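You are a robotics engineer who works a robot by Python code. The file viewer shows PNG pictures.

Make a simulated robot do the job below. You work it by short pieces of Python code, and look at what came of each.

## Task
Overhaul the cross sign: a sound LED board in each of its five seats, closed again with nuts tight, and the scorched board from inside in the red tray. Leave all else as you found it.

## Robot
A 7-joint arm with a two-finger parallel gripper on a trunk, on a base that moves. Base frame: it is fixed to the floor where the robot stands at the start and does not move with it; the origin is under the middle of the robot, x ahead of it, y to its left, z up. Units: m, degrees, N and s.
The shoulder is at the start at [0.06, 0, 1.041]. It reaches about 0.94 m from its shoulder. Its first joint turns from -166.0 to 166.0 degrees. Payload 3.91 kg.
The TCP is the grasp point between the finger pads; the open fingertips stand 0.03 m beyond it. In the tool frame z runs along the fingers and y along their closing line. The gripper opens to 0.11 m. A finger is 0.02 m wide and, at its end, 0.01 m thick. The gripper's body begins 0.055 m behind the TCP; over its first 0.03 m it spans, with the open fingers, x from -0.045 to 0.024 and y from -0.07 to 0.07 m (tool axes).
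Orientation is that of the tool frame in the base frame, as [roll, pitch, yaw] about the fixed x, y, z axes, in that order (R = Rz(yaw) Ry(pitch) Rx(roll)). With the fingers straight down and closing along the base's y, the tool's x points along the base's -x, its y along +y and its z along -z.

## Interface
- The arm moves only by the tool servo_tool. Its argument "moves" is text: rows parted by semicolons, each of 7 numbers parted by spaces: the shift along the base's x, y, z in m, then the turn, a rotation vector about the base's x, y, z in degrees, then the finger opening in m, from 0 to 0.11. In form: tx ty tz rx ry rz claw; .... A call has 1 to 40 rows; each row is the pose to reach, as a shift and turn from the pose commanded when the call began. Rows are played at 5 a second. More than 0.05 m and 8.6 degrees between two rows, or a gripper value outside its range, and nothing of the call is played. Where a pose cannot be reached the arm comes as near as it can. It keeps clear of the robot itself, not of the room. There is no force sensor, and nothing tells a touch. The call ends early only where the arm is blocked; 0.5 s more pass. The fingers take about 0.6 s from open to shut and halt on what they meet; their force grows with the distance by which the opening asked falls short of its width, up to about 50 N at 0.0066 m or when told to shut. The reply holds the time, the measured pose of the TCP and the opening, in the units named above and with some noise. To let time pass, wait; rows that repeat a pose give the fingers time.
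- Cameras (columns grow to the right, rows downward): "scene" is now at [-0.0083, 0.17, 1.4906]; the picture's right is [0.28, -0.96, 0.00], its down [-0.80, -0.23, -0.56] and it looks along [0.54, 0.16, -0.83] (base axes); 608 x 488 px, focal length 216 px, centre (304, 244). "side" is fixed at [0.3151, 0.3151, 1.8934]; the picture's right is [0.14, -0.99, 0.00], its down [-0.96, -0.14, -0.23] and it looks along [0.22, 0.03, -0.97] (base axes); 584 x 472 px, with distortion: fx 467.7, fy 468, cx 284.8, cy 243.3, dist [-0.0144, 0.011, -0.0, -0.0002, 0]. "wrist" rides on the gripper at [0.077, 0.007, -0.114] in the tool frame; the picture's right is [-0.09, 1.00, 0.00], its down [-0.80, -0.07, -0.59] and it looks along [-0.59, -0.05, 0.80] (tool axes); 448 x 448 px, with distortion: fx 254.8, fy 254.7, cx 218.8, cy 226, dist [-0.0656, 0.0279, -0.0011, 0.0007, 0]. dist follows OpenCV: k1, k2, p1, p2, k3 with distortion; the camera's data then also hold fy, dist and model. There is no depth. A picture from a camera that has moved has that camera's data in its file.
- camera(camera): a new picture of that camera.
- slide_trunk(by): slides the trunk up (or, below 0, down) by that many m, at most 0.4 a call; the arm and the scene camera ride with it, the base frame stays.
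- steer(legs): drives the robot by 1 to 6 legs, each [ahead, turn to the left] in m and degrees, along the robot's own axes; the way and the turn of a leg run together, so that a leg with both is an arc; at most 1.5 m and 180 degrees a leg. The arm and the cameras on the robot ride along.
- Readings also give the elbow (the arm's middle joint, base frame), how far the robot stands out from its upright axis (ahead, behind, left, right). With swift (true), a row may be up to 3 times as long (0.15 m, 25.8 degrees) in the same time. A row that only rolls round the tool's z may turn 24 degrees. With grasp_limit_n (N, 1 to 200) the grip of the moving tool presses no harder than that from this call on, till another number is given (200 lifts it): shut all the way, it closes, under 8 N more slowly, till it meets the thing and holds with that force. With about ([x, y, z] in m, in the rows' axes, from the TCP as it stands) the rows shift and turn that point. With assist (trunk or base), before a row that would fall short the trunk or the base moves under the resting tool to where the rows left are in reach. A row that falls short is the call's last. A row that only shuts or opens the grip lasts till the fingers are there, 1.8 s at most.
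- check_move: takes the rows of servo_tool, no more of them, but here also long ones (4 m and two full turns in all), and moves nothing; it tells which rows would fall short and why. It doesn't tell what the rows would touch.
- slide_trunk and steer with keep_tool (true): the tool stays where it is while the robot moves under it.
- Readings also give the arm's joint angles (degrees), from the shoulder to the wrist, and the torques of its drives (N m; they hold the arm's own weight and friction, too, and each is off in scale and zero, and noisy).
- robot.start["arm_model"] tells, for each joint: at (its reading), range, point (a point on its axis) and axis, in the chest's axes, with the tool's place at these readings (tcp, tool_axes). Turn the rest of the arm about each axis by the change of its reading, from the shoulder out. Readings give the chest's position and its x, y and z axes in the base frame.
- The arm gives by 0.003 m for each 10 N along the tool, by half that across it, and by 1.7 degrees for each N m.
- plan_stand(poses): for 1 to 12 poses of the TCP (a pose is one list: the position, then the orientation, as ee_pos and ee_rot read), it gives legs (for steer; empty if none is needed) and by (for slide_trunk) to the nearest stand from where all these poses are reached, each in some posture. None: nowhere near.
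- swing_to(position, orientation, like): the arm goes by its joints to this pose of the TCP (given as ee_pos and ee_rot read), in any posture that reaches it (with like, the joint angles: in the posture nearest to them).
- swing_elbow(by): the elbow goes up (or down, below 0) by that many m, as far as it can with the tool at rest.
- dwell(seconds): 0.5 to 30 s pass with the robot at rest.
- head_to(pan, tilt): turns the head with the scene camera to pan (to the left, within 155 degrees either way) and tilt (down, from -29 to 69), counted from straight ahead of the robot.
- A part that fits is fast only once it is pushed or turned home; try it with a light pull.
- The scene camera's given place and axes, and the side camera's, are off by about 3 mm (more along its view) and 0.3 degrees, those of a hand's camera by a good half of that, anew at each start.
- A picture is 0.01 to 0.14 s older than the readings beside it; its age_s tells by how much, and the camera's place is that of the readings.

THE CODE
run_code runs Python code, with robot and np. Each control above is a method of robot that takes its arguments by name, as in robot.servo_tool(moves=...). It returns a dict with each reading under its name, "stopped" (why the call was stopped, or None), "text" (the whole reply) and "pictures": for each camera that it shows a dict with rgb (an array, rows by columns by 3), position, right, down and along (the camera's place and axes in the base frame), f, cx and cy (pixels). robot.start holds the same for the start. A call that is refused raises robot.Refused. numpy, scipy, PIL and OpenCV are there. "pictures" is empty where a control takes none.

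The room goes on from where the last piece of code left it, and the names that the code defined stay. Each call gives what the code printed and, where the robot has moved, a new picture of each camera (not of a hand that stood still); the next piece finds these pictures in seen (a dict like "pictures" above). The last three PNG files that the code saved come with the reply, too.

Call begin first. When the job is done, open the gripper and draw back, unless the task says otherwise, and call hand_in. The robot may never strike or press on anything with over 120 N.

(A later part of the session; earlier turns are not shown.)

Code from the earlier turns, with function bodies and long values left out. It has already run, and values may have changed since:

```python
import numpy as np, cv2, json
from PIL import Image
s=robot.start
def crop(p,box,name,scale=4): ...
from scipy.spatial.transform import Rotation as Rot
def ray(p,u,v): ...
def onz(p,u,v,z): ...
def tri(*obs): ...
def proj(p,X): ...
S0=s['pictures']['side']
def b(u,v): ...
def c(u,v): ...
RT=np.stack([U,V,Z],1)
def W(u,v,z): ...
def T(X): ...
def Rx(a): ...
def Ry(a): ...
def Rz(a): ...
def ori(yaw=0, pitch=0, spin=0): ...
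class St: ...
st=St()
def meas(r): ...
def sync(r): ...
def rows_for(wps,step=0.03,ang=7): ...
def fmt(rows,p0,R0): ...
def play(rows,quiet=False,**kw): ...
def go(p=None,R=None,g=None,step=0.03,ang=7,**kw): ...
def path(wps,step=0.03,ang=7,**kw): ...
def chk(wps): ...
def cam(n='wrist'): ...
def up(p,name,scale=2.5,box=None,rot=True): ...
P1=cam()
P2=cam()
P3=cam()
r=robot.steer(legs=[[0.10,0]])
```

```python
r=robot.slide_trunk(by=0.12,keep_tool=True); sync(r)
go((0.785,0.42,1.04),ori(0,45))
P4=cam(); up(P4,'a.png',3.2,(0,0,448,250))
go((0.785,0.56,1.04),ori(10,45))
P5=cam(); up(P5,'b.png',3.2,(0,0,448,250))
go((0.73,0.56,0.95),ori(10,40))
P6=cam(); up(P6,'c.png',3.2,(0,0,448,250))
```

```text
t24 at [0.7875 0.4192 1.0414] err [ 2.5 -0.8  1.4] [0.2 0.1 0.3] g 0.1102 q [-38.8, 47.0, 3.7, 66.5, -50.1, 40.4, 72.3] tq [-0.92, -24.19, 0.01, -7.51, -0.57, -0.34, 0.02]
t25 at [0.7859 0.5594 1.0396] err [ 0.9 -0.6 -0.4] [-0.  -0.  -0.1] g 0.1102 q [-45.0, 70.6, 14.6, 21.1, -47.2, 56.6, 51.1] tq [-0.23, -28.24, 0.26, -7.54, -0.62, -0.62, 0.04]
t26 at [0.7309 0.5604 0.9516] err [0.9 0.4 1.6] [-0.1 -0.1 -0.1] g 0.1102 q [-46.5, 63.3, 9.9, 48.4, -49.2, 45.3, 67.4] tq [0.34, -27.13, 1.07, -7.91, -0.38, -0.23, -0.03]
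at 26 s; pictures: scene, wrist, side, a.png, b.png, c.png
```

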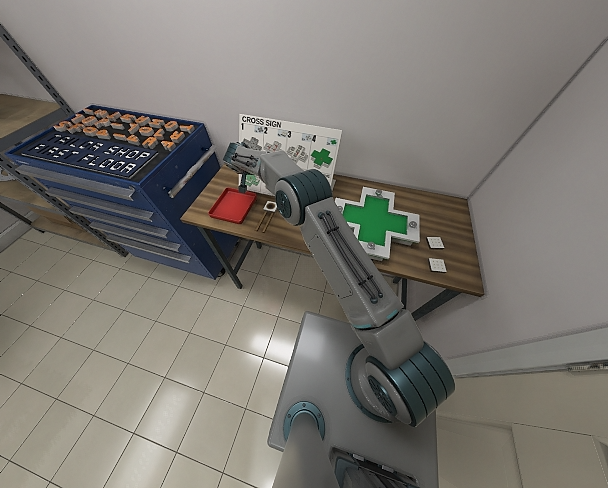

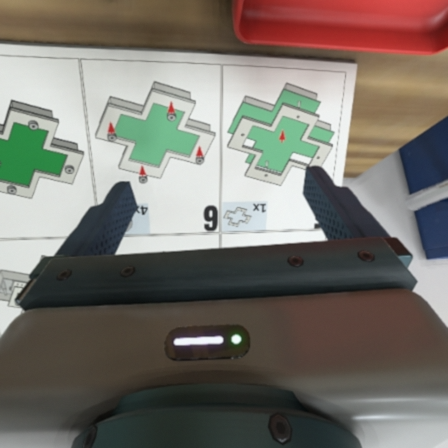

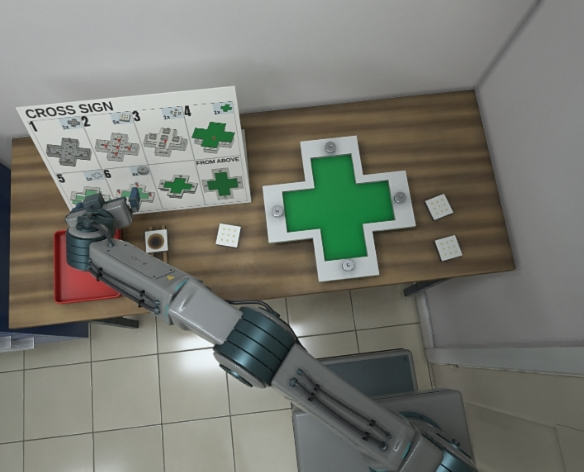

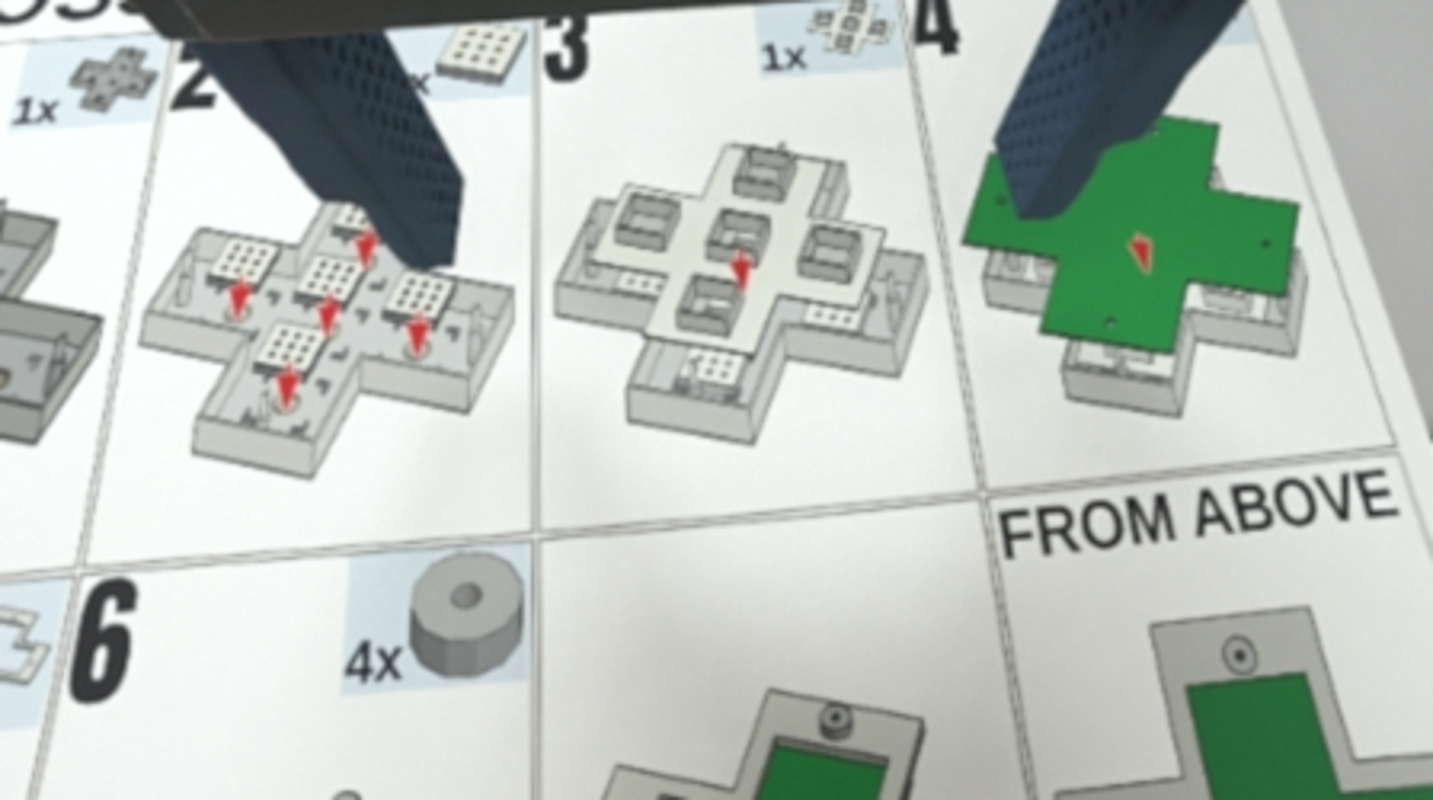

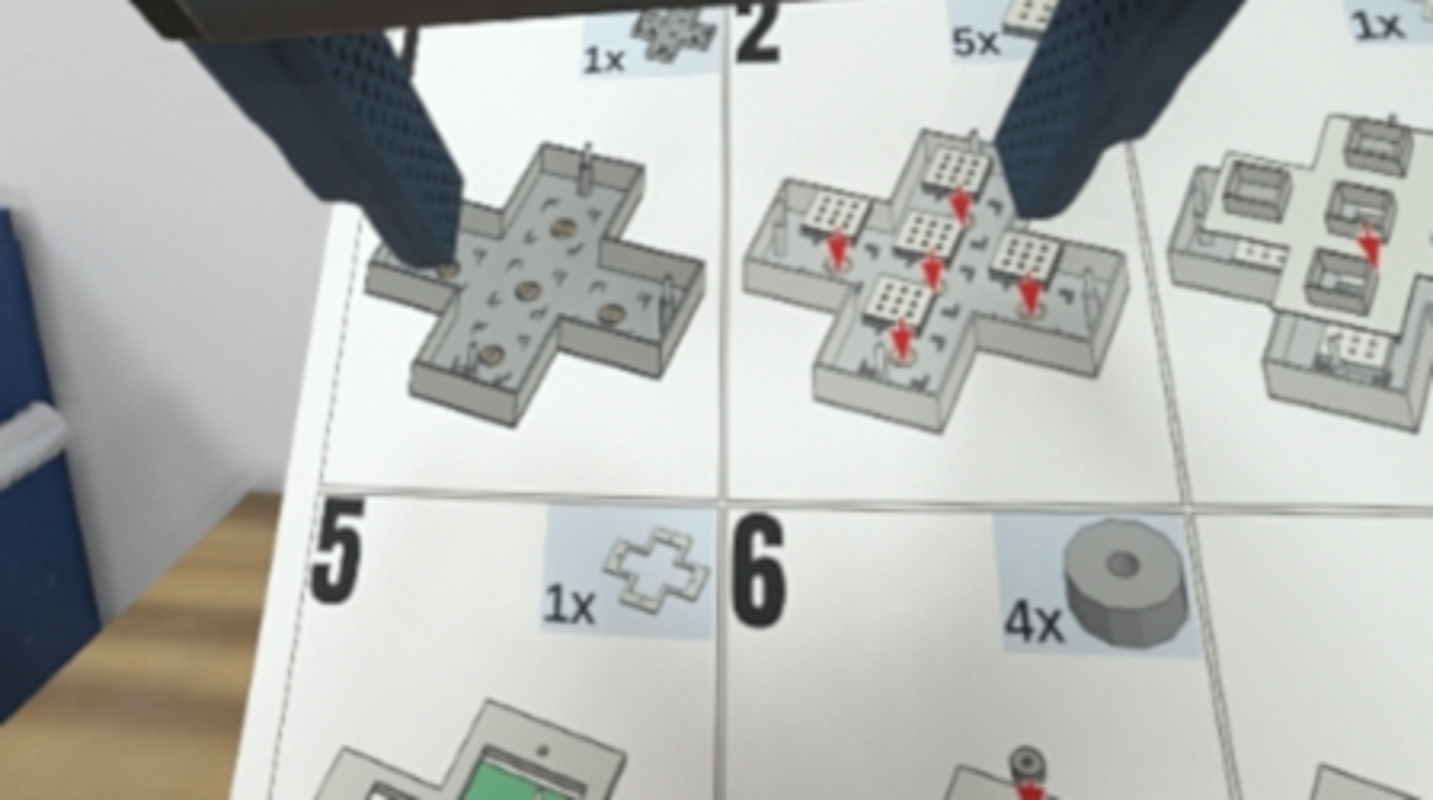

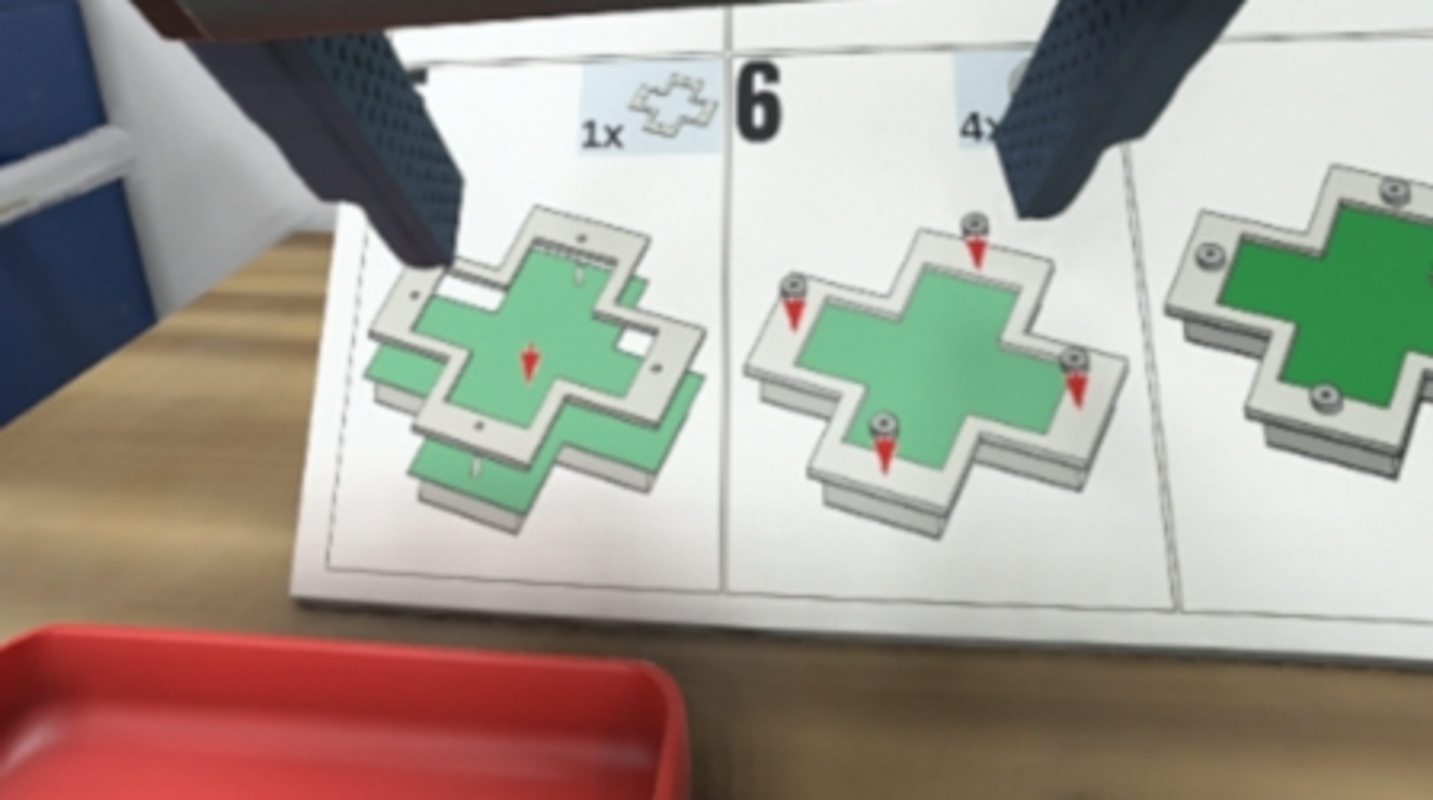

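```python
go((0.66,0.54,0.97),ori(10,15))
P7=cam(); up(P7,'a.png',3,(0,0,448,250))
go((0.66,0.36,0.93),ori(0,10))
P8=cam(); up(P8,'b.png',3,(0,0,448,250))
path([((0.64,0.30,1.0),ori(0,10)),((0.63,-0.16,1.0),ori(0,10)),((0.64,-0.17,0.93),ori(0,10))])
P9=cam(); up(P9,'c.png',3,(0,0,448,250))
```

```text
t28 at [0.6608 0.5406 0.9715] err [0.8 0.6 1.5] [ 0.3 -0.1  0.1] g 0.1102 q [-41.1, 61.2, 23.2, 44.9, -32.8, 66.8, 51.6] tq [-0.29, -27.07, 2.3, -6.87, -0.15, -0.22, 0.05]
t30 at [0.6615 0.3602 0.9311] err [1.5 0.2 1.1] [ 0.1 -0.2  0. ] g 0.1102 q [-23.1, 44.9, 22.4, 84.1, -29.6, 48.6, 57.3] tq [-0.3, -22.35, 2.99, -6.64, 0.0, -0.06, -0.04]
t35 at [ 0.6402 -0.1709  0.9308] err [ 0.2 -0.9  0.8] [ 0.1 -0.2  0. ] g 0.1102 q [39.8, 31.7, 23.7, 109.6, -16.1, 32.3, -7.3] tq [-0.46, -17.5, 2.09, -5.41, 0.06, -0.3, 0.04]
at 35 s; pictures: scene, wrist, side, a.png, b.png, c.png
```

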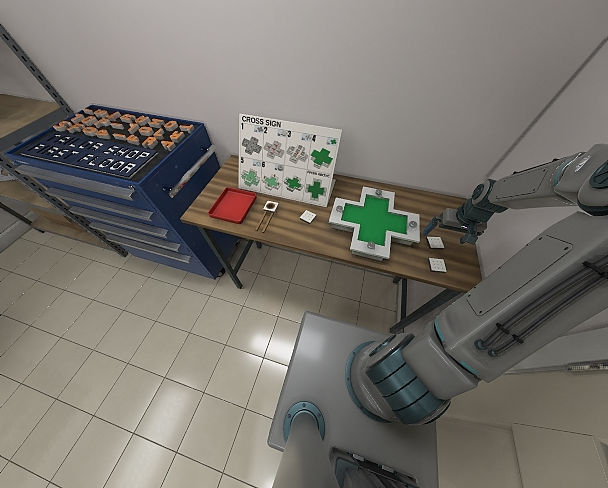

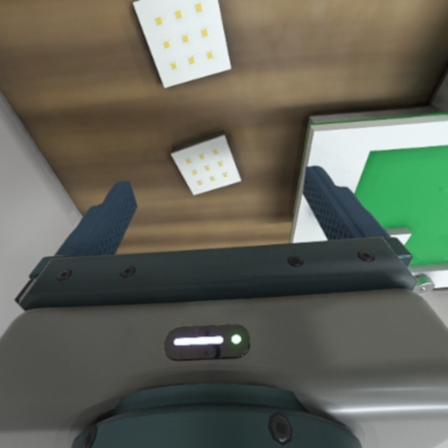

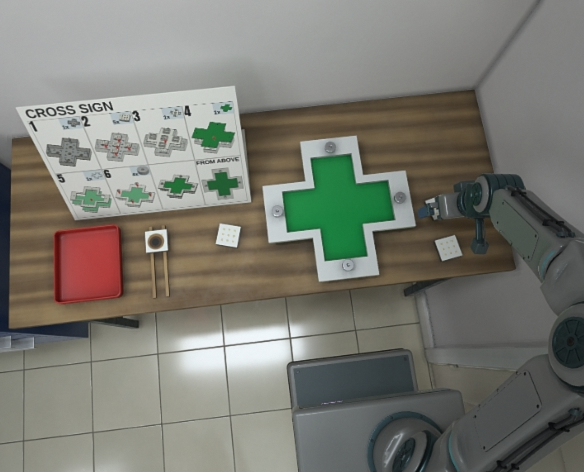

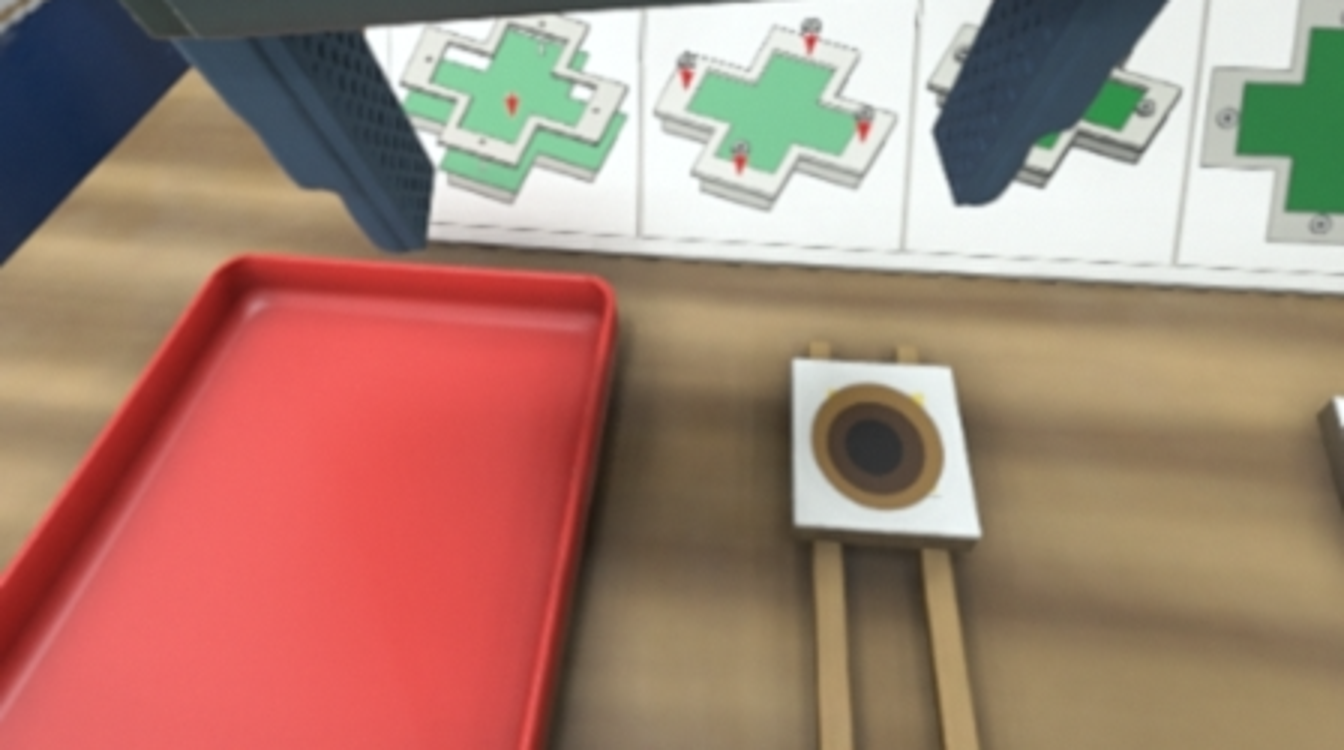

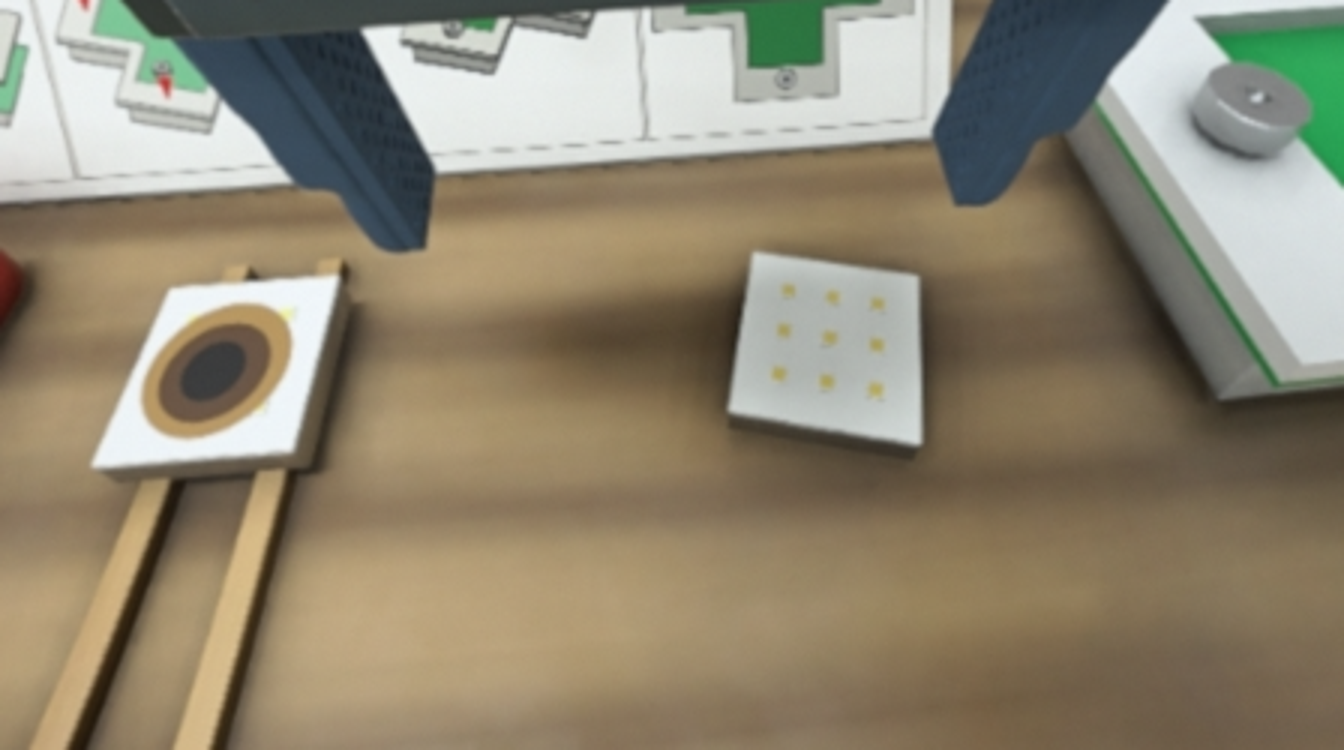

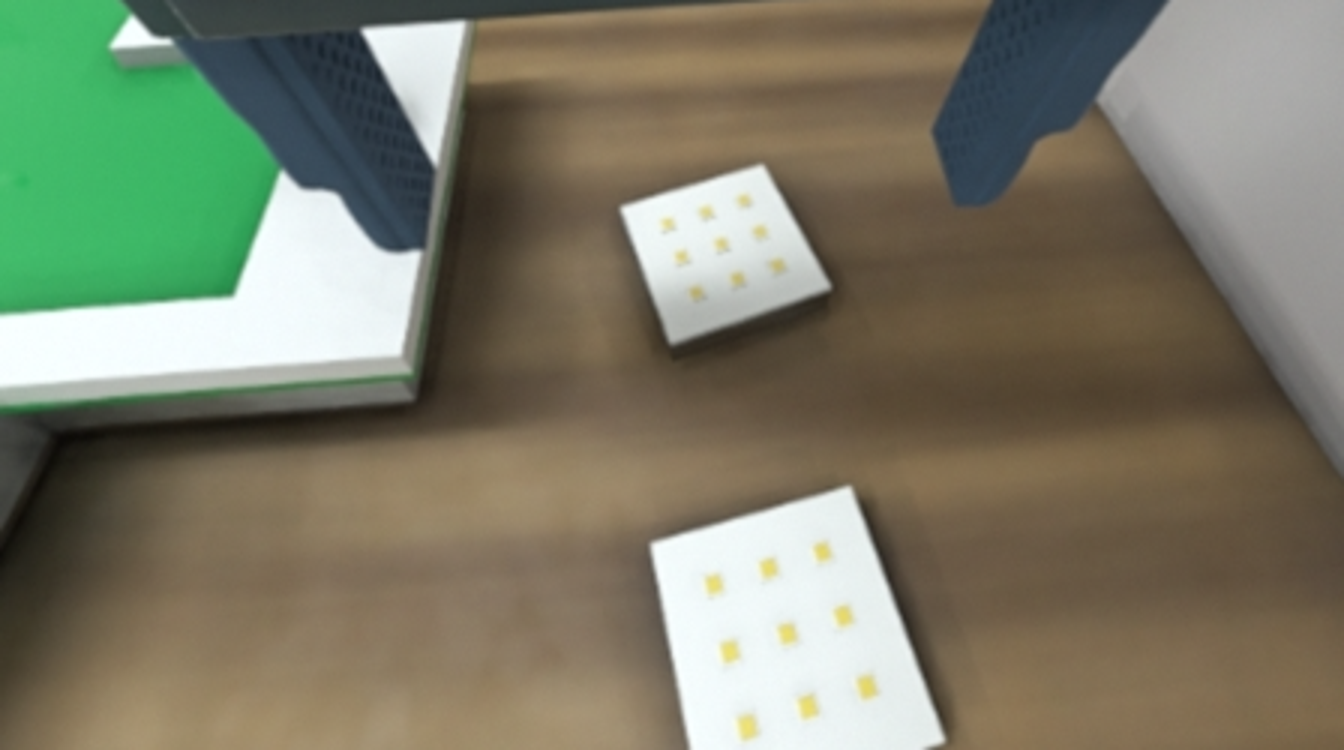

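```python
print(st.last['text']); print(T(st.last['elbow']))
AM=s['arm_model']
def fk(q,chest=None,axes=None):
    M=np.eye(4);pts=[]
    for i in range(7):
        p=np.array(AM['point'][i]);a=np.array(AM['axis'][i]);a=a/np.linalg.norm(a)
        pts.append(M[:3,:3]@p+M[:3,3])
        R=Rot.from_rotvec(a*np.radians(q[i]-AM['at'][i])).as_matrix()
        J=np.eye(4);J[:3,:3]=R;J[:3,3]=p-R@p;M=M@J
    return M[:3,:3]@np.array(AM['tcp'])+M[:3,3],M[:3,:3]@np.array(AM['tool_axes']).T,np.array(pts)
r=st.last
p,R,pts=fk(r['joint angles']); A=np.array(r['chest axes']).T
print(A@p+r['chest position'],r['ee_pos']); print(T(pts@A.T+r['chest position']))
print(tri((P9,448-1100/3,250-100/3),(S0,487,140)))
print(T(onz(P9,448-1100/3,250-100/3,0.825)),T(onz(P9,448-1340/3,250-480/3,0.825)))
```

```text
time: 34.7
ee_pos: [0.6626, 0.0006, 0.9308]
ee_rot: [179.9, 10.2, -165.0]
gripper_width: 0.1102
joint angles: [39.8, 31.7, 23.7, 109.6, -16.1, 32.3, -7.3]
joint torques: [-0.46, -17.5, 2.09, -5.41, 0.06, -0.3, 0.04]
elbow: [0.3672, -0.0404, 1.3649]
joints allow a turn about the tool's z of: [240.0, -200.0]
trunk travel left (down, up): [-0.507, 0.103]
robot x, y, heading: [0.0969, 0.0269, 15.4]
stands out: [0.576, 0.254, 0.263, 0.258]
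chest position: [0.0944, 0.0266, 1.0605]
chest axes: [[0.9652, 0.2614, 0.0001], [-0.2614, 0.9652, -0.0002], [-0.0002, 0.0001, 1.0]]
head pan, tilt: [16.3, 56.0]
[ 0.3442 -0.1341  1.3649]
[0.6623 0.0023 0.9296] [0.6626, 0.0006, 0.9308]
[[ 0.1581  0.0014  0.9006]
 [ 0.1581  0.0014  1.0606]
 [ 0.2041 -0.0368  1.1576]
 [ 0.3441 -0.1331  1.3658]
 [ 0.4445 -0.1545  1.3072]
 [ 0.6042 -0.1699  1.1314]
 [ 0.6165 -0.1697  1.0625]]
(array([ 0.9865, -0.2061,  0.6443]), [0.0265, 0.0265])
[ 0.7278 -0.3325  0.825 ] [ 0.5936 -0.3298  0.825 ]
at 35 s; pictures: none, as the robot has not moved
```

```python
path([((0.62,-0.15,1.02),ori(0,5)),((0.50,0.05,1.05),ori(0,0))])
r=robot.head_to(pan=155,tilt=50)
```

```text
t38 at [0.5011 0.0498 1.0508] err [ 1.1 -0.2  0.8] [ 0.1 -0.3  0.1] g 0.1102 q [26.8, 1.5, 35.4, 126.6, -1.0, 51.8, 9.3] tq [-0.64, -7.35, 0.37, -6.64, 0.15, 0.08, 0.03]
at 40 s; pictures: scene, wrist, side
```

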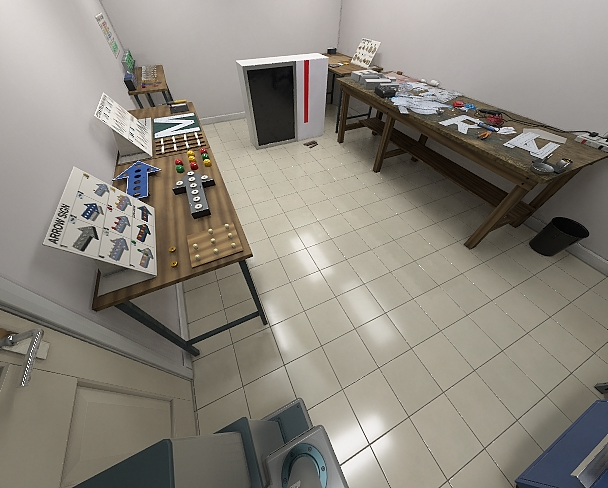

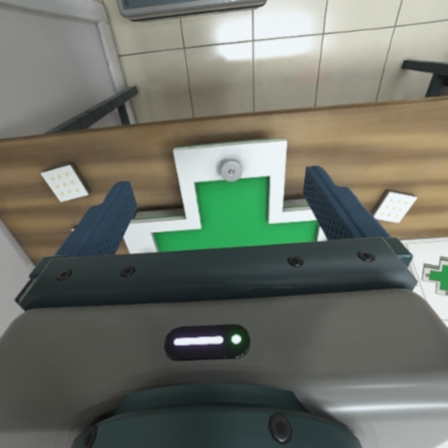

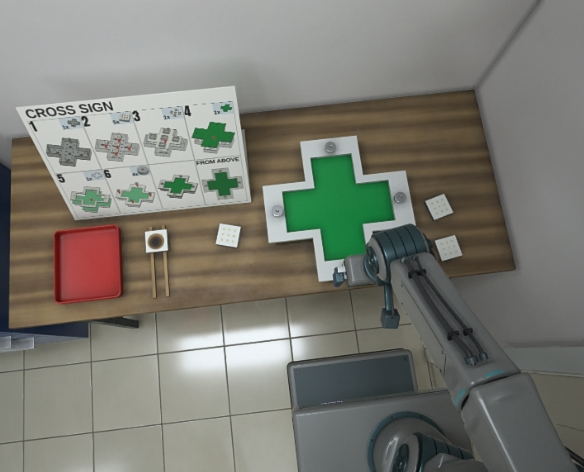

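```python
p=seen['scene']
print(T(p['position']))
for n,uv,z in [('leg',(266,324),0),('leg2',(196,355),0),('corner',(252,255),0.825),('corner2',(93,310),0.825),('handle',(22,385),1.03),('handle',(42,330),1.03),('cab',(512,484),0.9)]:
    print(n,T(onz(p,*uv,z)))
```

```text
[-0.0486  0.1827  1.5181]
leg [-0.6506  0.1705 -0.    ]
leg2 [-0.6523 -0.2998  0.    ]
corner [-0.6105  0.2149  0.825 ]
corner2 [-0.6125 -0.3307  0.825 ]
handle [-0.329 -0.28   1.03 ]
handle [-0.4397 -0.2744  1.03  ]
cab [0.2019 0.5097 0.9   ]
at 40 s; pictures: none, as the robot has not moved
```

```python
robot.head_to(pan=-5,tilt=50)
r=robot.steer(legs=[[0,-8],[-0.2,0],[0,29]]); print(r['stopped'],r['robot x, y, heading'])
r=robot.steer(legs=[[0.15,0],[0,15],[0.14,0]]); print(r['stopped'],r['robot x, y, heading'])
r=robot.steer(legs=[[0,15-r['robot x, y, heading'][2]]]); sync(r); print(r['text']); print(T([*r['robot x, y, heading'][:2],0]))
```

```text
None [-0.0998, 0.0009, 36.3]
None [0.1037, 0.1953, 50.9]
time: 52.6
ee_pos: [0.4789, 0.3517, 1.0491]
ee_rot: [179.7, 0.2, -164.5]
gripper_width: 0.1102
joint angles: [26.8, 1.7, 35.2, 126.6, -1.0, 51.7, 9.2]
joint torques: [-0.1, -7.2, 0.24, -6.58, 0.01, -0.02, 0.01]
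elbow: [0.2051, 0.2275, 1.4414]
trunk travel left (down, up): [-0.506, 0.104]
robot x, y, heading: [0.1034, 0.196, 15.7]
stands out: [0.453, 0.256, 0.258, 0.258]
chest position: [0.1021, 0.1951, 1.0622]
chest axes: [[0.9627, 0.2705, 0.0], [-0.2705, 0.9627, -0.0001], [0.0, 0.0001, 1.0]]
head pan, tilt: [-5.1, 50.1]
[0.1506 0.1626 0.    ]
at 53 s; pictures: scene, wrist, side
```

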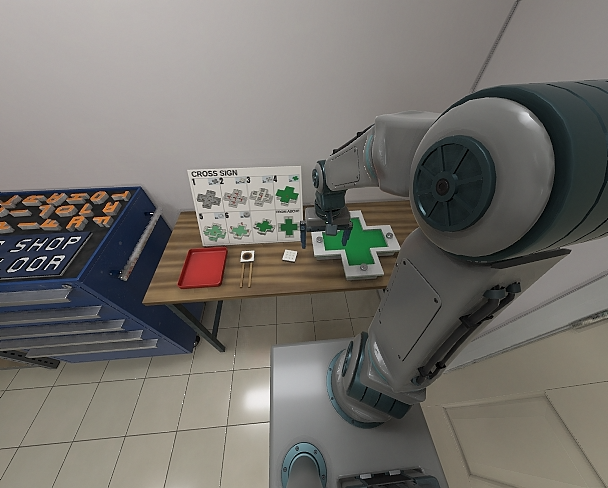

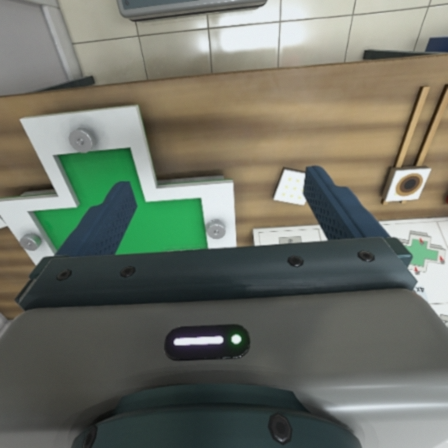

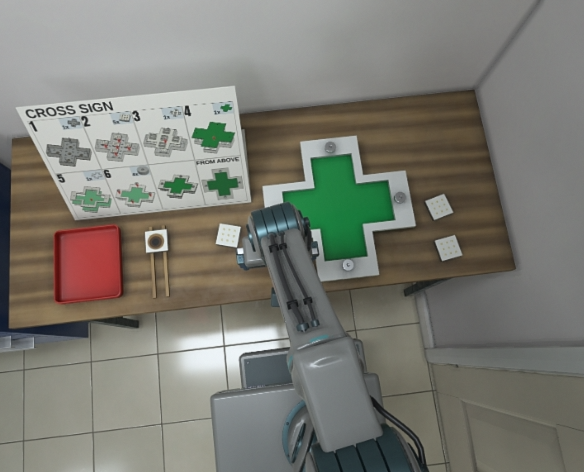

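```python
def shot():
    r=robot.camera(camera='wrist'); p=r['pictures']['wrist']
    p=dict(p); p['ee']=meas(r) if 'ee_pos' in r else meas(st.last); return p
go((0.64,0.32,0.96),ori(0,0))
r=robot.camera(camera='wrist'); print(r.keys())
CAL=[]
B1=np.array([0.666,0.3235,0.835])
for sp,z,off,side_,pit in [(0,0.94,0.02,0,0),(45,0.90,0.0,0.02,0),(90,0.93,0.03,-0.02,0),(135,0.90,0.01,0,0),(170,0.93,0.01,0.01,0),(90,0.90,0.0,0.0,0),(0,0.89,0.01,0,0),(-45,0.93,0.03,0.02,0),(-90,0.90,0.0,0,0),(-135,0.93,0.0,-0.02,0),(-60,0.90,0.02,0,0),(0,0.90,0.0,0.0,25),(0,0.92,0.03,0.02,10)]:
    R=ori(0,pit,sp)
    p=B1-off*R[:,0]+side_*R[:,1]; p[2]=z
    if pit==25: p[0]+=0.02
    go(p,R,quiet=True); robot.dwell(seconds=0.5); CAL.append(shot())
def sheet(ims,name,cols=4,scale=1):
    h,w=ims[0].shape[:2]; rows=(len(ims)+cols-1)//cols
    S=np.zeros((rows*h,cols*w,3),np.uint8)
    for i,im in enumerate(ims): S[i//cols*h:(i//cols+1)*h,i%cols*w:(i%cols+1)*w]=im
    Image.fromarray(S).resize((int(cols*w*scale),int(rows*h*scale)),Image.BICUBIC).save(name)
sheet([p['rgb'][:250] for p in CAL],'a.png')
print(st.last['text'])
```

```text
t54 at [0.6424 0.3202 0.9614] err [2.4 0.2 1.4] [ 0.1 -0.1  0.1] g 0.1102 q [6.7, 27.3, 32.2, 112.3, -19.9, 45.7, 37.4] tq [0.25, -15.75, 2.47, -5.5, 0.02, -0.07, -0.05]
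dict_keys(['stopped', 'text', 'taken', 'pictures'])
time: 86.2
ee_pos: [0.5821, 0.513, 0.9203]
ee_rot: [-179.8, 10.0, -165.1]
gripper_width: 0.1102
joint angles: [-0.9, 34.2, 26.3, 108.2, -33.0, 35.5, 49.1]
joint torques: [-0.01, -18.34, 2.48, -5.36, -0.15, -0.24, 0.05]
elbow: [0.3876, 0.299, 1.3535]
joints allow a turn about the tool's z of: [200.0, -250.0]
trunk travel left (down, up): [-0.506, 0.104]
robot x, y, heading: [0.1034, 0.196, 15.7]
stands out: [0.583, 0.256, 0.258, 0.258]
chest position: [0.1034, 0.1952, 1.0612]
chest axes: [[0.9626, 0.2709, 0.0], [-0.2709, 0.9626, 0.0], [0.0, 0.0, 1.0]]
head pan, tilt: [-5.1, 50.1]
at 87 s; pictures: scene, wrist, side, a.png
```

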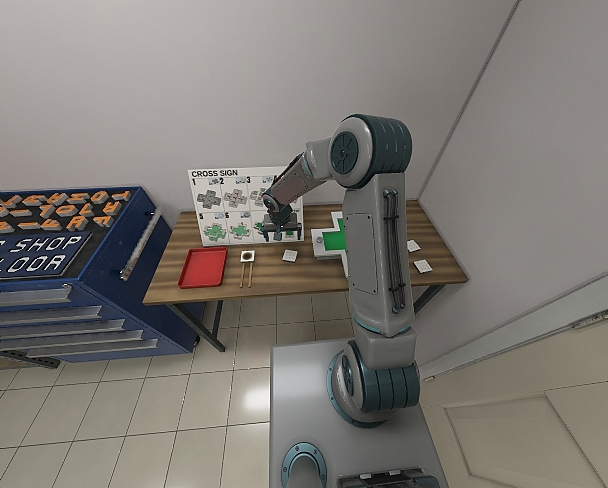

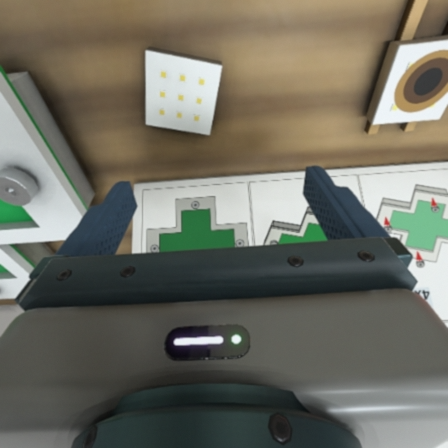

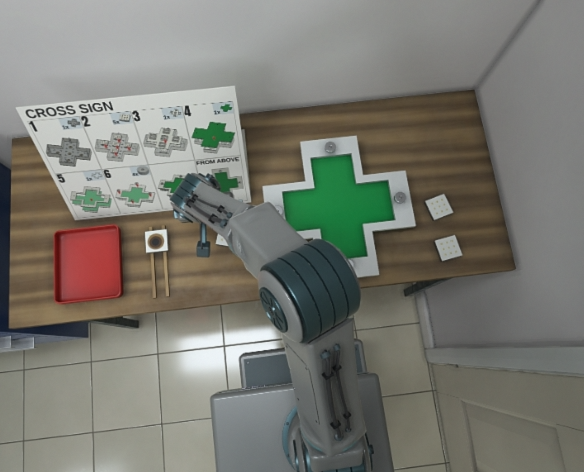

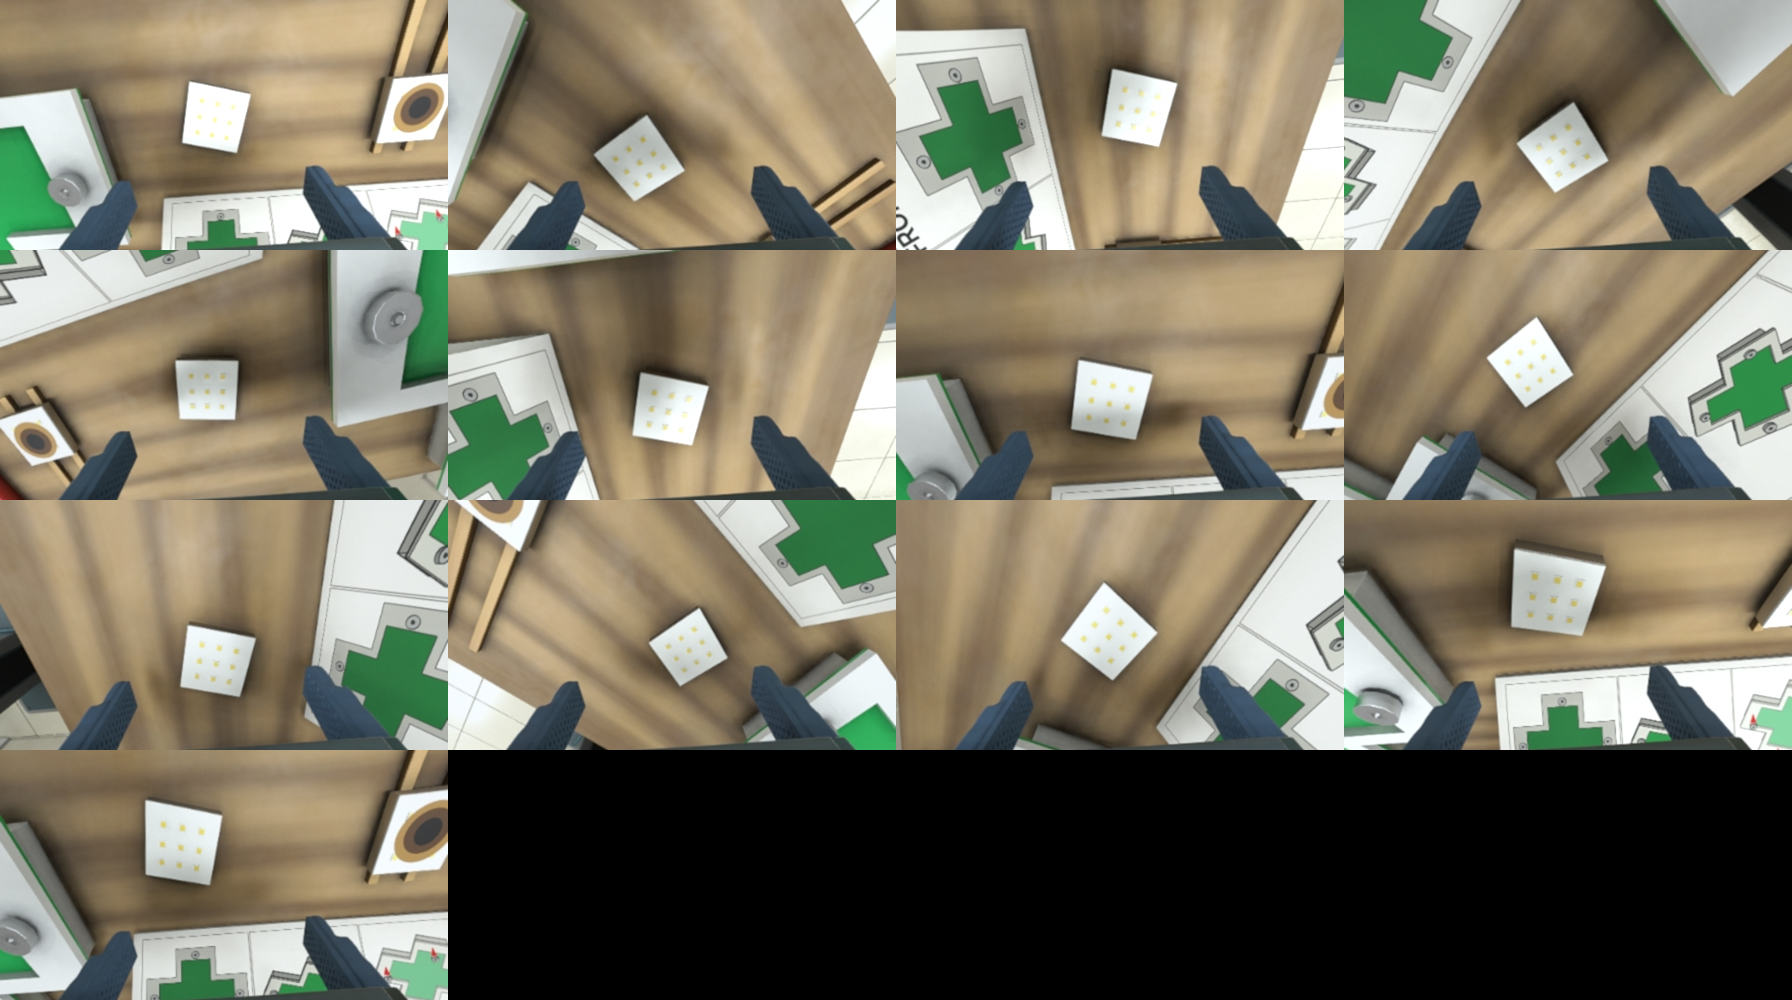

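```python
from scipy import ndimage as ndi
from scipy.optimize import least_squares
def dots(p,Xc,rad=0.021):
    im=p['rgb'].astype(float)
    a=np.linspace(0,2*np.pi,24); ring=proj(p,[W(Xc[0]+rad*np.cos(t),Xc[1]+rad*np.sin(t),Xc[2]) for t in a])
    cen=ring.mean(0)
    white=(im.min(2)>140)&(np.ptp(im,axis=2)<35)
    lab,n=ndi.label(ndi.binary_fill_holes(white)); L=lab[int(cen[1]),int(cen[0])]
    m=ndi.binary_erosion(lab==L,iterations=3)
    y=(im[...,0]+im[...,1])/2-im[...,2]; y=ndi.gaussian_filter(y,0.7); y=(y-np.median(y[m]))*m
    lab,n=ndi.label(y>0.35*y.max())
    cs=ndi.center_of_mass(y,lab,range(1,n+1))
    return np.array([(c[1],c[0]) for c in cs])
DOT=[dots(p,B1) for p in CAL]; print([len(d) for d in DOT])
def corr(p,x):
    q=dict(p); Rc=np.stack([p['right'],p['down'],p['along']],1)
    u_,_,vt=np.linalg.svd(Rc);Rc=u_@vt
    q['position']=np.array(p['position'])+Rc@x[:3]; Rn=Rc@Rot.from_rotvec(x[3:6]).as_matrix()
    q['right'],q['down'],q['along']=Rn.T; return q
G=np.array([(i,j) for i in(-1,0,1) for j in(-1,0,1)],float)
def bpts(y):
    c,s_=np.cos(y[3]),np.sin(y[3]);return np.array([W(y[0]+y[4]*(c*i-s_*j),y[1]+y[4]*(s_*i+c*j),y[2]) for i,j in G])
def res(x,detail=False):
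    out=[]
    for p,d in zip(CAL,DOT):
        if len(d)!=9: continue
        uv=proj(corr(p,x[:6]),bpts(x[6:]))
        sh=d.mean(0)-uv.mean(0)
        idx=np.argmin(np.linalg.norm(uv[:,None]+sh-d[None],axis=2),1)
        out.append((uv-d[idx]))
    if detail: return out
    return np.concatenate([np.concatenate(out).ravel(),x[:3]/0.002*0.5,x[3:6]/0.003*0.5])
x0=np.array([0,0,0,0,0,0,*B1,np.radians(-16),0.013])
f=least_squares(res,x0,x_scale=0.001); print(f.x*1000,np.degrees(f.x[3:6]),np.degrees(f.x[9]))
for o in res(f.x,True): print(o.mean(0),o.std(0))
for p in CAL:
    pe,Re=p['ee']; Rc=RT.T@np.stack([p['right'],p['down'],p['along']],1)
    print(Re.T@(T(p['position'])-pe)*1000, np.degrees(Rot.from_matrix(Re.T@Rc).as_rotvec()))
```

```text
[9, 9, 9, 9, 9, 9, 9, 9, 9, 9, 9, 9, 9]
[  -0.6285    0.359    -4.4296   -8.661     8.5363    0.9122  663.2102
  322.2098  831.3878 -275.0175   13.0995] [-0.4962  0.4891  0.0523] -15.75734030982202
[0.977  0.2225] [0.0623 0.0714]
[-1.1011 -0.1391] [0.0519 0.0672]
[-0.001  -0.0348] [0.0696 0.1387]
[ 1.8298 -0.0942] [0.081  0.1116]
[0.6332 0.7118] [0.0649 0.0966]
[-1.3841  0.7432] [0.0981 0.1094]
[ 0.5353 -0.3876] [0.0763 0.0395]
[-0.1594  0.169 ] [0.0411 0.0416]
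[-0.4572 -0.7264] [0.0537 0.0383]
[-0.499  -0.6202] [0.0531 0.0521]
[ 0.3649 -0.0793] [0.036  0.0828]
[-0.2538 -0.1296] [0.1758 0.0737]
[-0.4077  0.4252] [0.1134 0.0794]
[  78.7725    7.3183 -114.5251] [-27.5818 -30.2657  91.4984]
[  77.6147    8.8056 -113.6716] [-27.6277 -30.148   91.4549]
[  79.0369    6.8263 -114.415 ] [-27.4733 -30.1768  91.5708]
[  76.5508    6.4985 -114.4554] [-27.7773 -30.3039  91.6342]
[  77.5386    7.5047 -114.2648] [-27.6672 -30.2213  91.6779]
[  78.5772    8.8738 -114.4328] [-27.667  -30.1747  91.4676]
[  78.4637    6.8437 -113.0389] [-27.8108 -30.0322  91.2502]
[  78.1638    7.6533 -113.8279] [-27.6251 -30.1331  91.2396]
[  77.0326    7.807  -113.1626] [-27.6532 -30.177   91.5483]
[  76.7405    5.5247 -113.2967] [-27.7715 -30.036   91.3549]
[  77.4398    6.3048 -114.9465] [-27.572  -30.2671  91.6683]
[  76.3719    7.2735 -112.9567] [-27.5557 -30.2697  91.5426]
[  76.9862    7.0111 -113.4163] [-27.6995 -30.205   91.5271]
at 87 s; pictures: none, as the robot has not moved
```

```python
ps=[robot.camera(camera='wrist') for i in range(12)]
print(ps[0]['text'],ps[0]['taken'])
print(np.array([T(r['pictures']['wrist']['position']) for r in ps])*1000)
print(np.array([dots(r['pictures']['wrist'],B1).mean(0) for r in ps]).std(0))
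rs=[robot.dwell(seconds=0.5) for i in range(12)]
print(np.array([[*(meas(r)[0]-st.p)*1000,*np.degrees(Rot.from_matrix(meas(r)[1]@st.R.T).as_rotvec())] for r in rs]))
print(np.array([r['joint angles'] for r in rs]).std(0)); print(np.array([r['joint torques'] for r in rs]).std(0))
```

```text
taken 
[[ 599.5459  352.435  1018.6   ]
 [ 599.5459  352.435  1018.6   ]
 [ 599.5459  352.435  1018.6   ]
 [ 599.5459  352.435  1018.6   ]
 [ 599.5459  352.435  1018.6   ]
 [ 599.5459  352.435  1018.6   ]
 [ 599.5459  352.435  1018.6   ]
 [ 599.5459  352.435  1018.6   ]
 [ 599.5459  352.435  1018.6   ]
 [ 599.5459  352.435  1018.6   ]
 [ 599.5459  352.435  1018.6   ]
 [ 599.5459  352.435  1018.6   ]]
[0.0104 0.0052]
[[-0.4339  1.2389  0.3    -0.197   0.0002 -0.1347]
 [-0.3373  1.213   0.3    -0.197   0.0002 -0.1347]
 [-0.4339  1.2389  0.2    -0.197   0.0002 -0.1347]
 [-0.4339  1.2389  0.2    -0.197   0.0002 -0.1347]
 [-0.4339  1.2389  0.2    -0.197   0.0002 -0.1347]
 [-0.4339  1.2389  0.2    -0.197   0.0002 -0.1347]
 [-0.4339  1.2389  0.2    -0.197   0.0002 -0.1347]
 [-0.4339  1.2389  0.2    -0.197   0.0002 -0.1347]
 [-0.3373  1.213   0.2    -0.197   0.0002 -0.1347]
 [-0.4339  1.2389  0.2    -0.197   0.0002 -0.1347]
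 [-0.4339  1.2389  0.2    -0.197   0.0002 -0.1347]
 [-0.4339  1.2389  0.2    -0.197   0.0002 -0.1347]]
[0. 0. 0. 0. 0. 0. 0.]
[0.0423 0.0218 0.0197 0.033  0.0111 0.006  0.009 ]
at 93 s; pictures: scene, wrist, side
```

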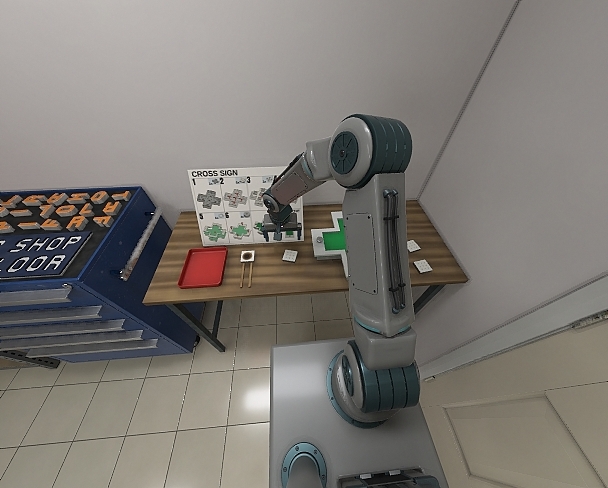

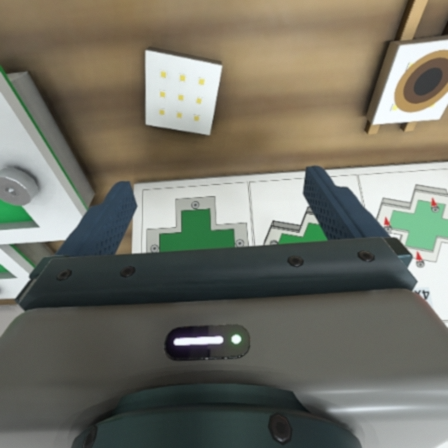

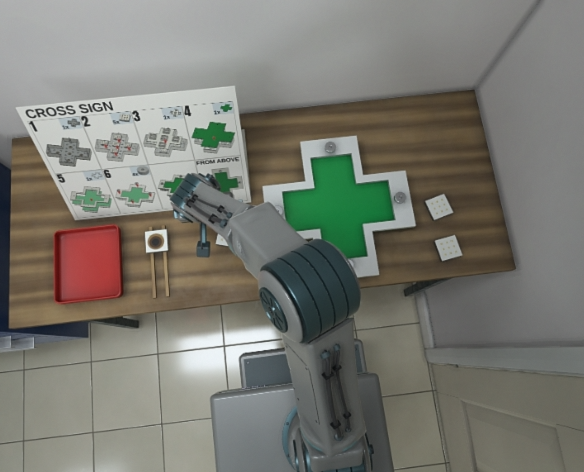

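```python
cmds=[]
for sp,z,off,side_,pit in [(0,0.94,0.02,0,0),(45,0.90,0.0,0.02,0),(90,0.93,0.03,-0.02,0),(135,0.90,0.01,0,0),(170,0.93,0.01,0.01,0),(90,0.90,0.0,0.0,0),(0,0.89,0.01,0,0),(-45,0.93,0.03,0.02,0),(-90,0.90,0.0,0,0),(-135,0.93,0.0,-0.02,0),(-60,0.90,0.02,0,0),(0,0.90,0.0,0.0,25),(0,0.92,0.03,0.02,10)]:
    R=ori(0,pit,sp); p=B1-off*R[:,0]+side_*R[:,1]; p[2]=z
    if pit==25: p[0]+=0.02
    cmds.append((p,R))
def camR(p): 
    u_,_,vt=np.linalg.svd(RT.T@np.stack([p['right'],p['down'],p['along']],1)); return u_@vt
tC=np.mean([p['ee'][1].T@(T(p['position'])-p['ee'][0]) for p in CAL],0)
RC=Rot.from_matrix([p['ee'][1].T@camR(p) for p in CAL]).mean().as_matrix()
print(tC,RC)
def withpose(p,pe,Re):
    q=dict(p); q['position']=RT@(pe+Re@tC); q['right'],q['down'],q['along']=(RT@Re@RC).T; return q
def toolfromcam(p):
    Re=camR(p)@RC.T; return T(p['position'])-Re@tC,Re
def blend(ps,w):
    w=np.array(w,float);w/=w.sum()
    return sum(a*x[0] for a,x in zip(w,ps)),Rot.from_matrix([x[1] for x in ps]).mean(w).as_matrix()
CAL0=CAL
for p,cm in zip(CAL0,cmds): print((p['ee'][0]-cm[0])*1000,(toolfromcam(p)[0]-cm[0])*1000, np.degrees(Rot.from_matrix(p['ee'][1]@cm[1].T).as_rotvec()),np.degrees(Rot.from_matrix(toolfromcam(p)[1]@cm[1].T).as_rotvec()))
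for w in [(1,0,0),(0,1,0),(0,0,1),(1,1,0),(1,1,1),(1,0,1),(0,1,1)]:
    CAL=[withpose(p,*blend([toolfromcam(p),p['ee'],cm],w)) for p,cm in zip(CAL0,cmds)]
    f=least_squares(res,x0,x_scale=0.001); print(w,np.round(f.x*1000,1),np.sqrt(np.mean(np.concatenate(res(f.x,True))**2)))
CAL=CAL0
```

```text
[ 0.0776  0.0072 -0.1139] [[-0.0881 -0.8004 -0.5929]
 [ 0.9961 -0.0709 -0.0522]
 [-0.0002 -0.5952  0.8036]]
[ 0.8633 -1.812   0.8   ] [-0.2727 -1.9667  1.4592] [ 0.1001 -0.0999  0.1001] [ 0.0127 -0.1021  0.0657]
[ 0.0015 -0.1562  0.4   ] [-1.1705  0.9446  0.1457] [ 0.1418 -0.1411  0.3   ] [ 0.1122 -0.1197  0.3463]
[-0.933   1.2805  0.2   ] [-0.2391 -0.3824  0.5706] [0.1    0.2    0.0002] [-0.0269  0.122  -0.0839]
[ 0.8575 -0.5926 -0.2   ] [0.5025 0.9729 0.5622] [-0.1414 -0.0004  0.2999] [-0.0753  0.136   0.1459]
[ 0.0467  0.9017 -0.3   ] [-0.0842  0.8206  0.1072] [-0.0173 -0.0985  0.1   ] [-0.0584 -0.0718 -0.0791]
[0.4975 0.2285 0.6   ] [-1.1779 -0.6968  1.1682] [-0.1     0.2    -0.0002] [-0.0952  0.2063  0.0298]
[ 1.0159 -0.3123  0.9   ] [ 0.2763 -0.1131  0.0869] [-0.0995  0.2003 -0.2998] [ 0.0074  0.1734 -0.0115]
[-0.3276 -0.6069  0.3   ] [-0.2927  0.2216  0.2161] [0.1413 0.1415 0.1   ] [0.1179 0.211  0.3504]
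[-1.733  -1.1408  1.6   ] [-1.1968 -1.7242  0.8702] [-0.1002  0.1999  0.0998] [-0.0921  0.1779  0.0531]
[-0.2504 -0.7099  1.    ] [-1.7779 -0.4633  0.4055] [ 0.2832  0.1407 -0.2997] [ 0.2053  0.0578 -0.1133]
[ 0.0346 -0.9497  0.2   ] [-1.0081 -1.7157  1.2569] [-0.1366  0.0366 -0.0001] [-0.1445  0.0791 -0.1933]
[-1.9051 -0.5526  0.2   ] [-0.4    -0.8132 -0.1204] [ 0.0907 -0.1999  0.1424] [ 0.0414 -0.1845  0.0322]
[-0.5046  1.3614  0.3   ] [0.2826 1.1307 0.0232] [-0.197   0.0002 -0.1347] [-0.1652 -0.0402 -0.1609]
(1, 0, 0) [  -0.6    0.4   -4.4   -8.7    8.5    0.9  663.2  322.2  831.4 -275.
   13.1] 0.6672855656922648
(0, 1, 0) [  -0.4    0.9    0.8    4.9   12.6  -14.7  663.9  322.2  829.5 -259.
   12.9] 0.7913454677496783
(0, 0, 1) [   0.5    4.3   -1.9    5.5    1.4    1.   664.   322.5  834.4 -279.
   12.8] 0.7128523388692991
(1, 1, 0) [  -0.5    0.7   -1.7   -1.6   10.4   -6.8  663.6  322.2  830.5 -267.1
   13. ] 0.580224364520937
(1, 1, 1) [  -0.2    1.9   -1.7    0.9    7.4   -4.2  663.7  322.3  831.9 -271.
   12.9] 0.47542767611890985
(1, 0, 1) [  -0.1    2.4   -3.    -1.4    5.     0.9  663.6  322.4  833.  -277.
   12.9] 0.4749876024119085
(0, 1, 1) [   0.     2.7   -0.4    5.4    7.    -6.9  664.   322.4  832.  -269.
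   12.8] 0.5849334578831613
at 93 s; pictures: none, as the robot has not moved
```

```python
def shot():
    p=dict(robot.camera(camera='wrist')['pictures']['wrist']); p['ee']=meas(st.last); p['cmd']=(st.p.copy(),st.R.copy())
    p['tool']=blend([toolfromcam(p),p['ee'],p['cmd']],(1.2,1,1)); p['q']=st.last['joint angles']; return p
SC=np.array([0.6956,0.0652,0.876])
go((0.66,0.25,1.0),ori(0,0),quiet=True)
SV=[]
for sp,z,off,pit in [(0,1.05,0.0,10),(0,0.96,0.06,0),(45,1.03,0.01,0),(90,0.97,0.04,0),(135,1.04,0.0,0),(170,0.97,0.04,0),(110,1.0,0.03,0),(20,0.99,0.03,0),(-45,1.04,0.0,0),(-90,0.97,0.04,0),(-135,1.03,0.01,0),(-170,0.98,0.04,0),(-110,1.0,0.03,0),(-20,0.98,0.02,20)]:
    R=ori(0,pit,sp); p=SC-off*R[:,0]; p[2]=z
    go(p,R,quiet=True); st.last=robot.dwell(seconds=0.5); SV.append(shot())
sheet([p['rgb'][:250] for p in SV],'a.png')
```

```text
at 130 s; pictures: scene, wrist, side, a.png
```

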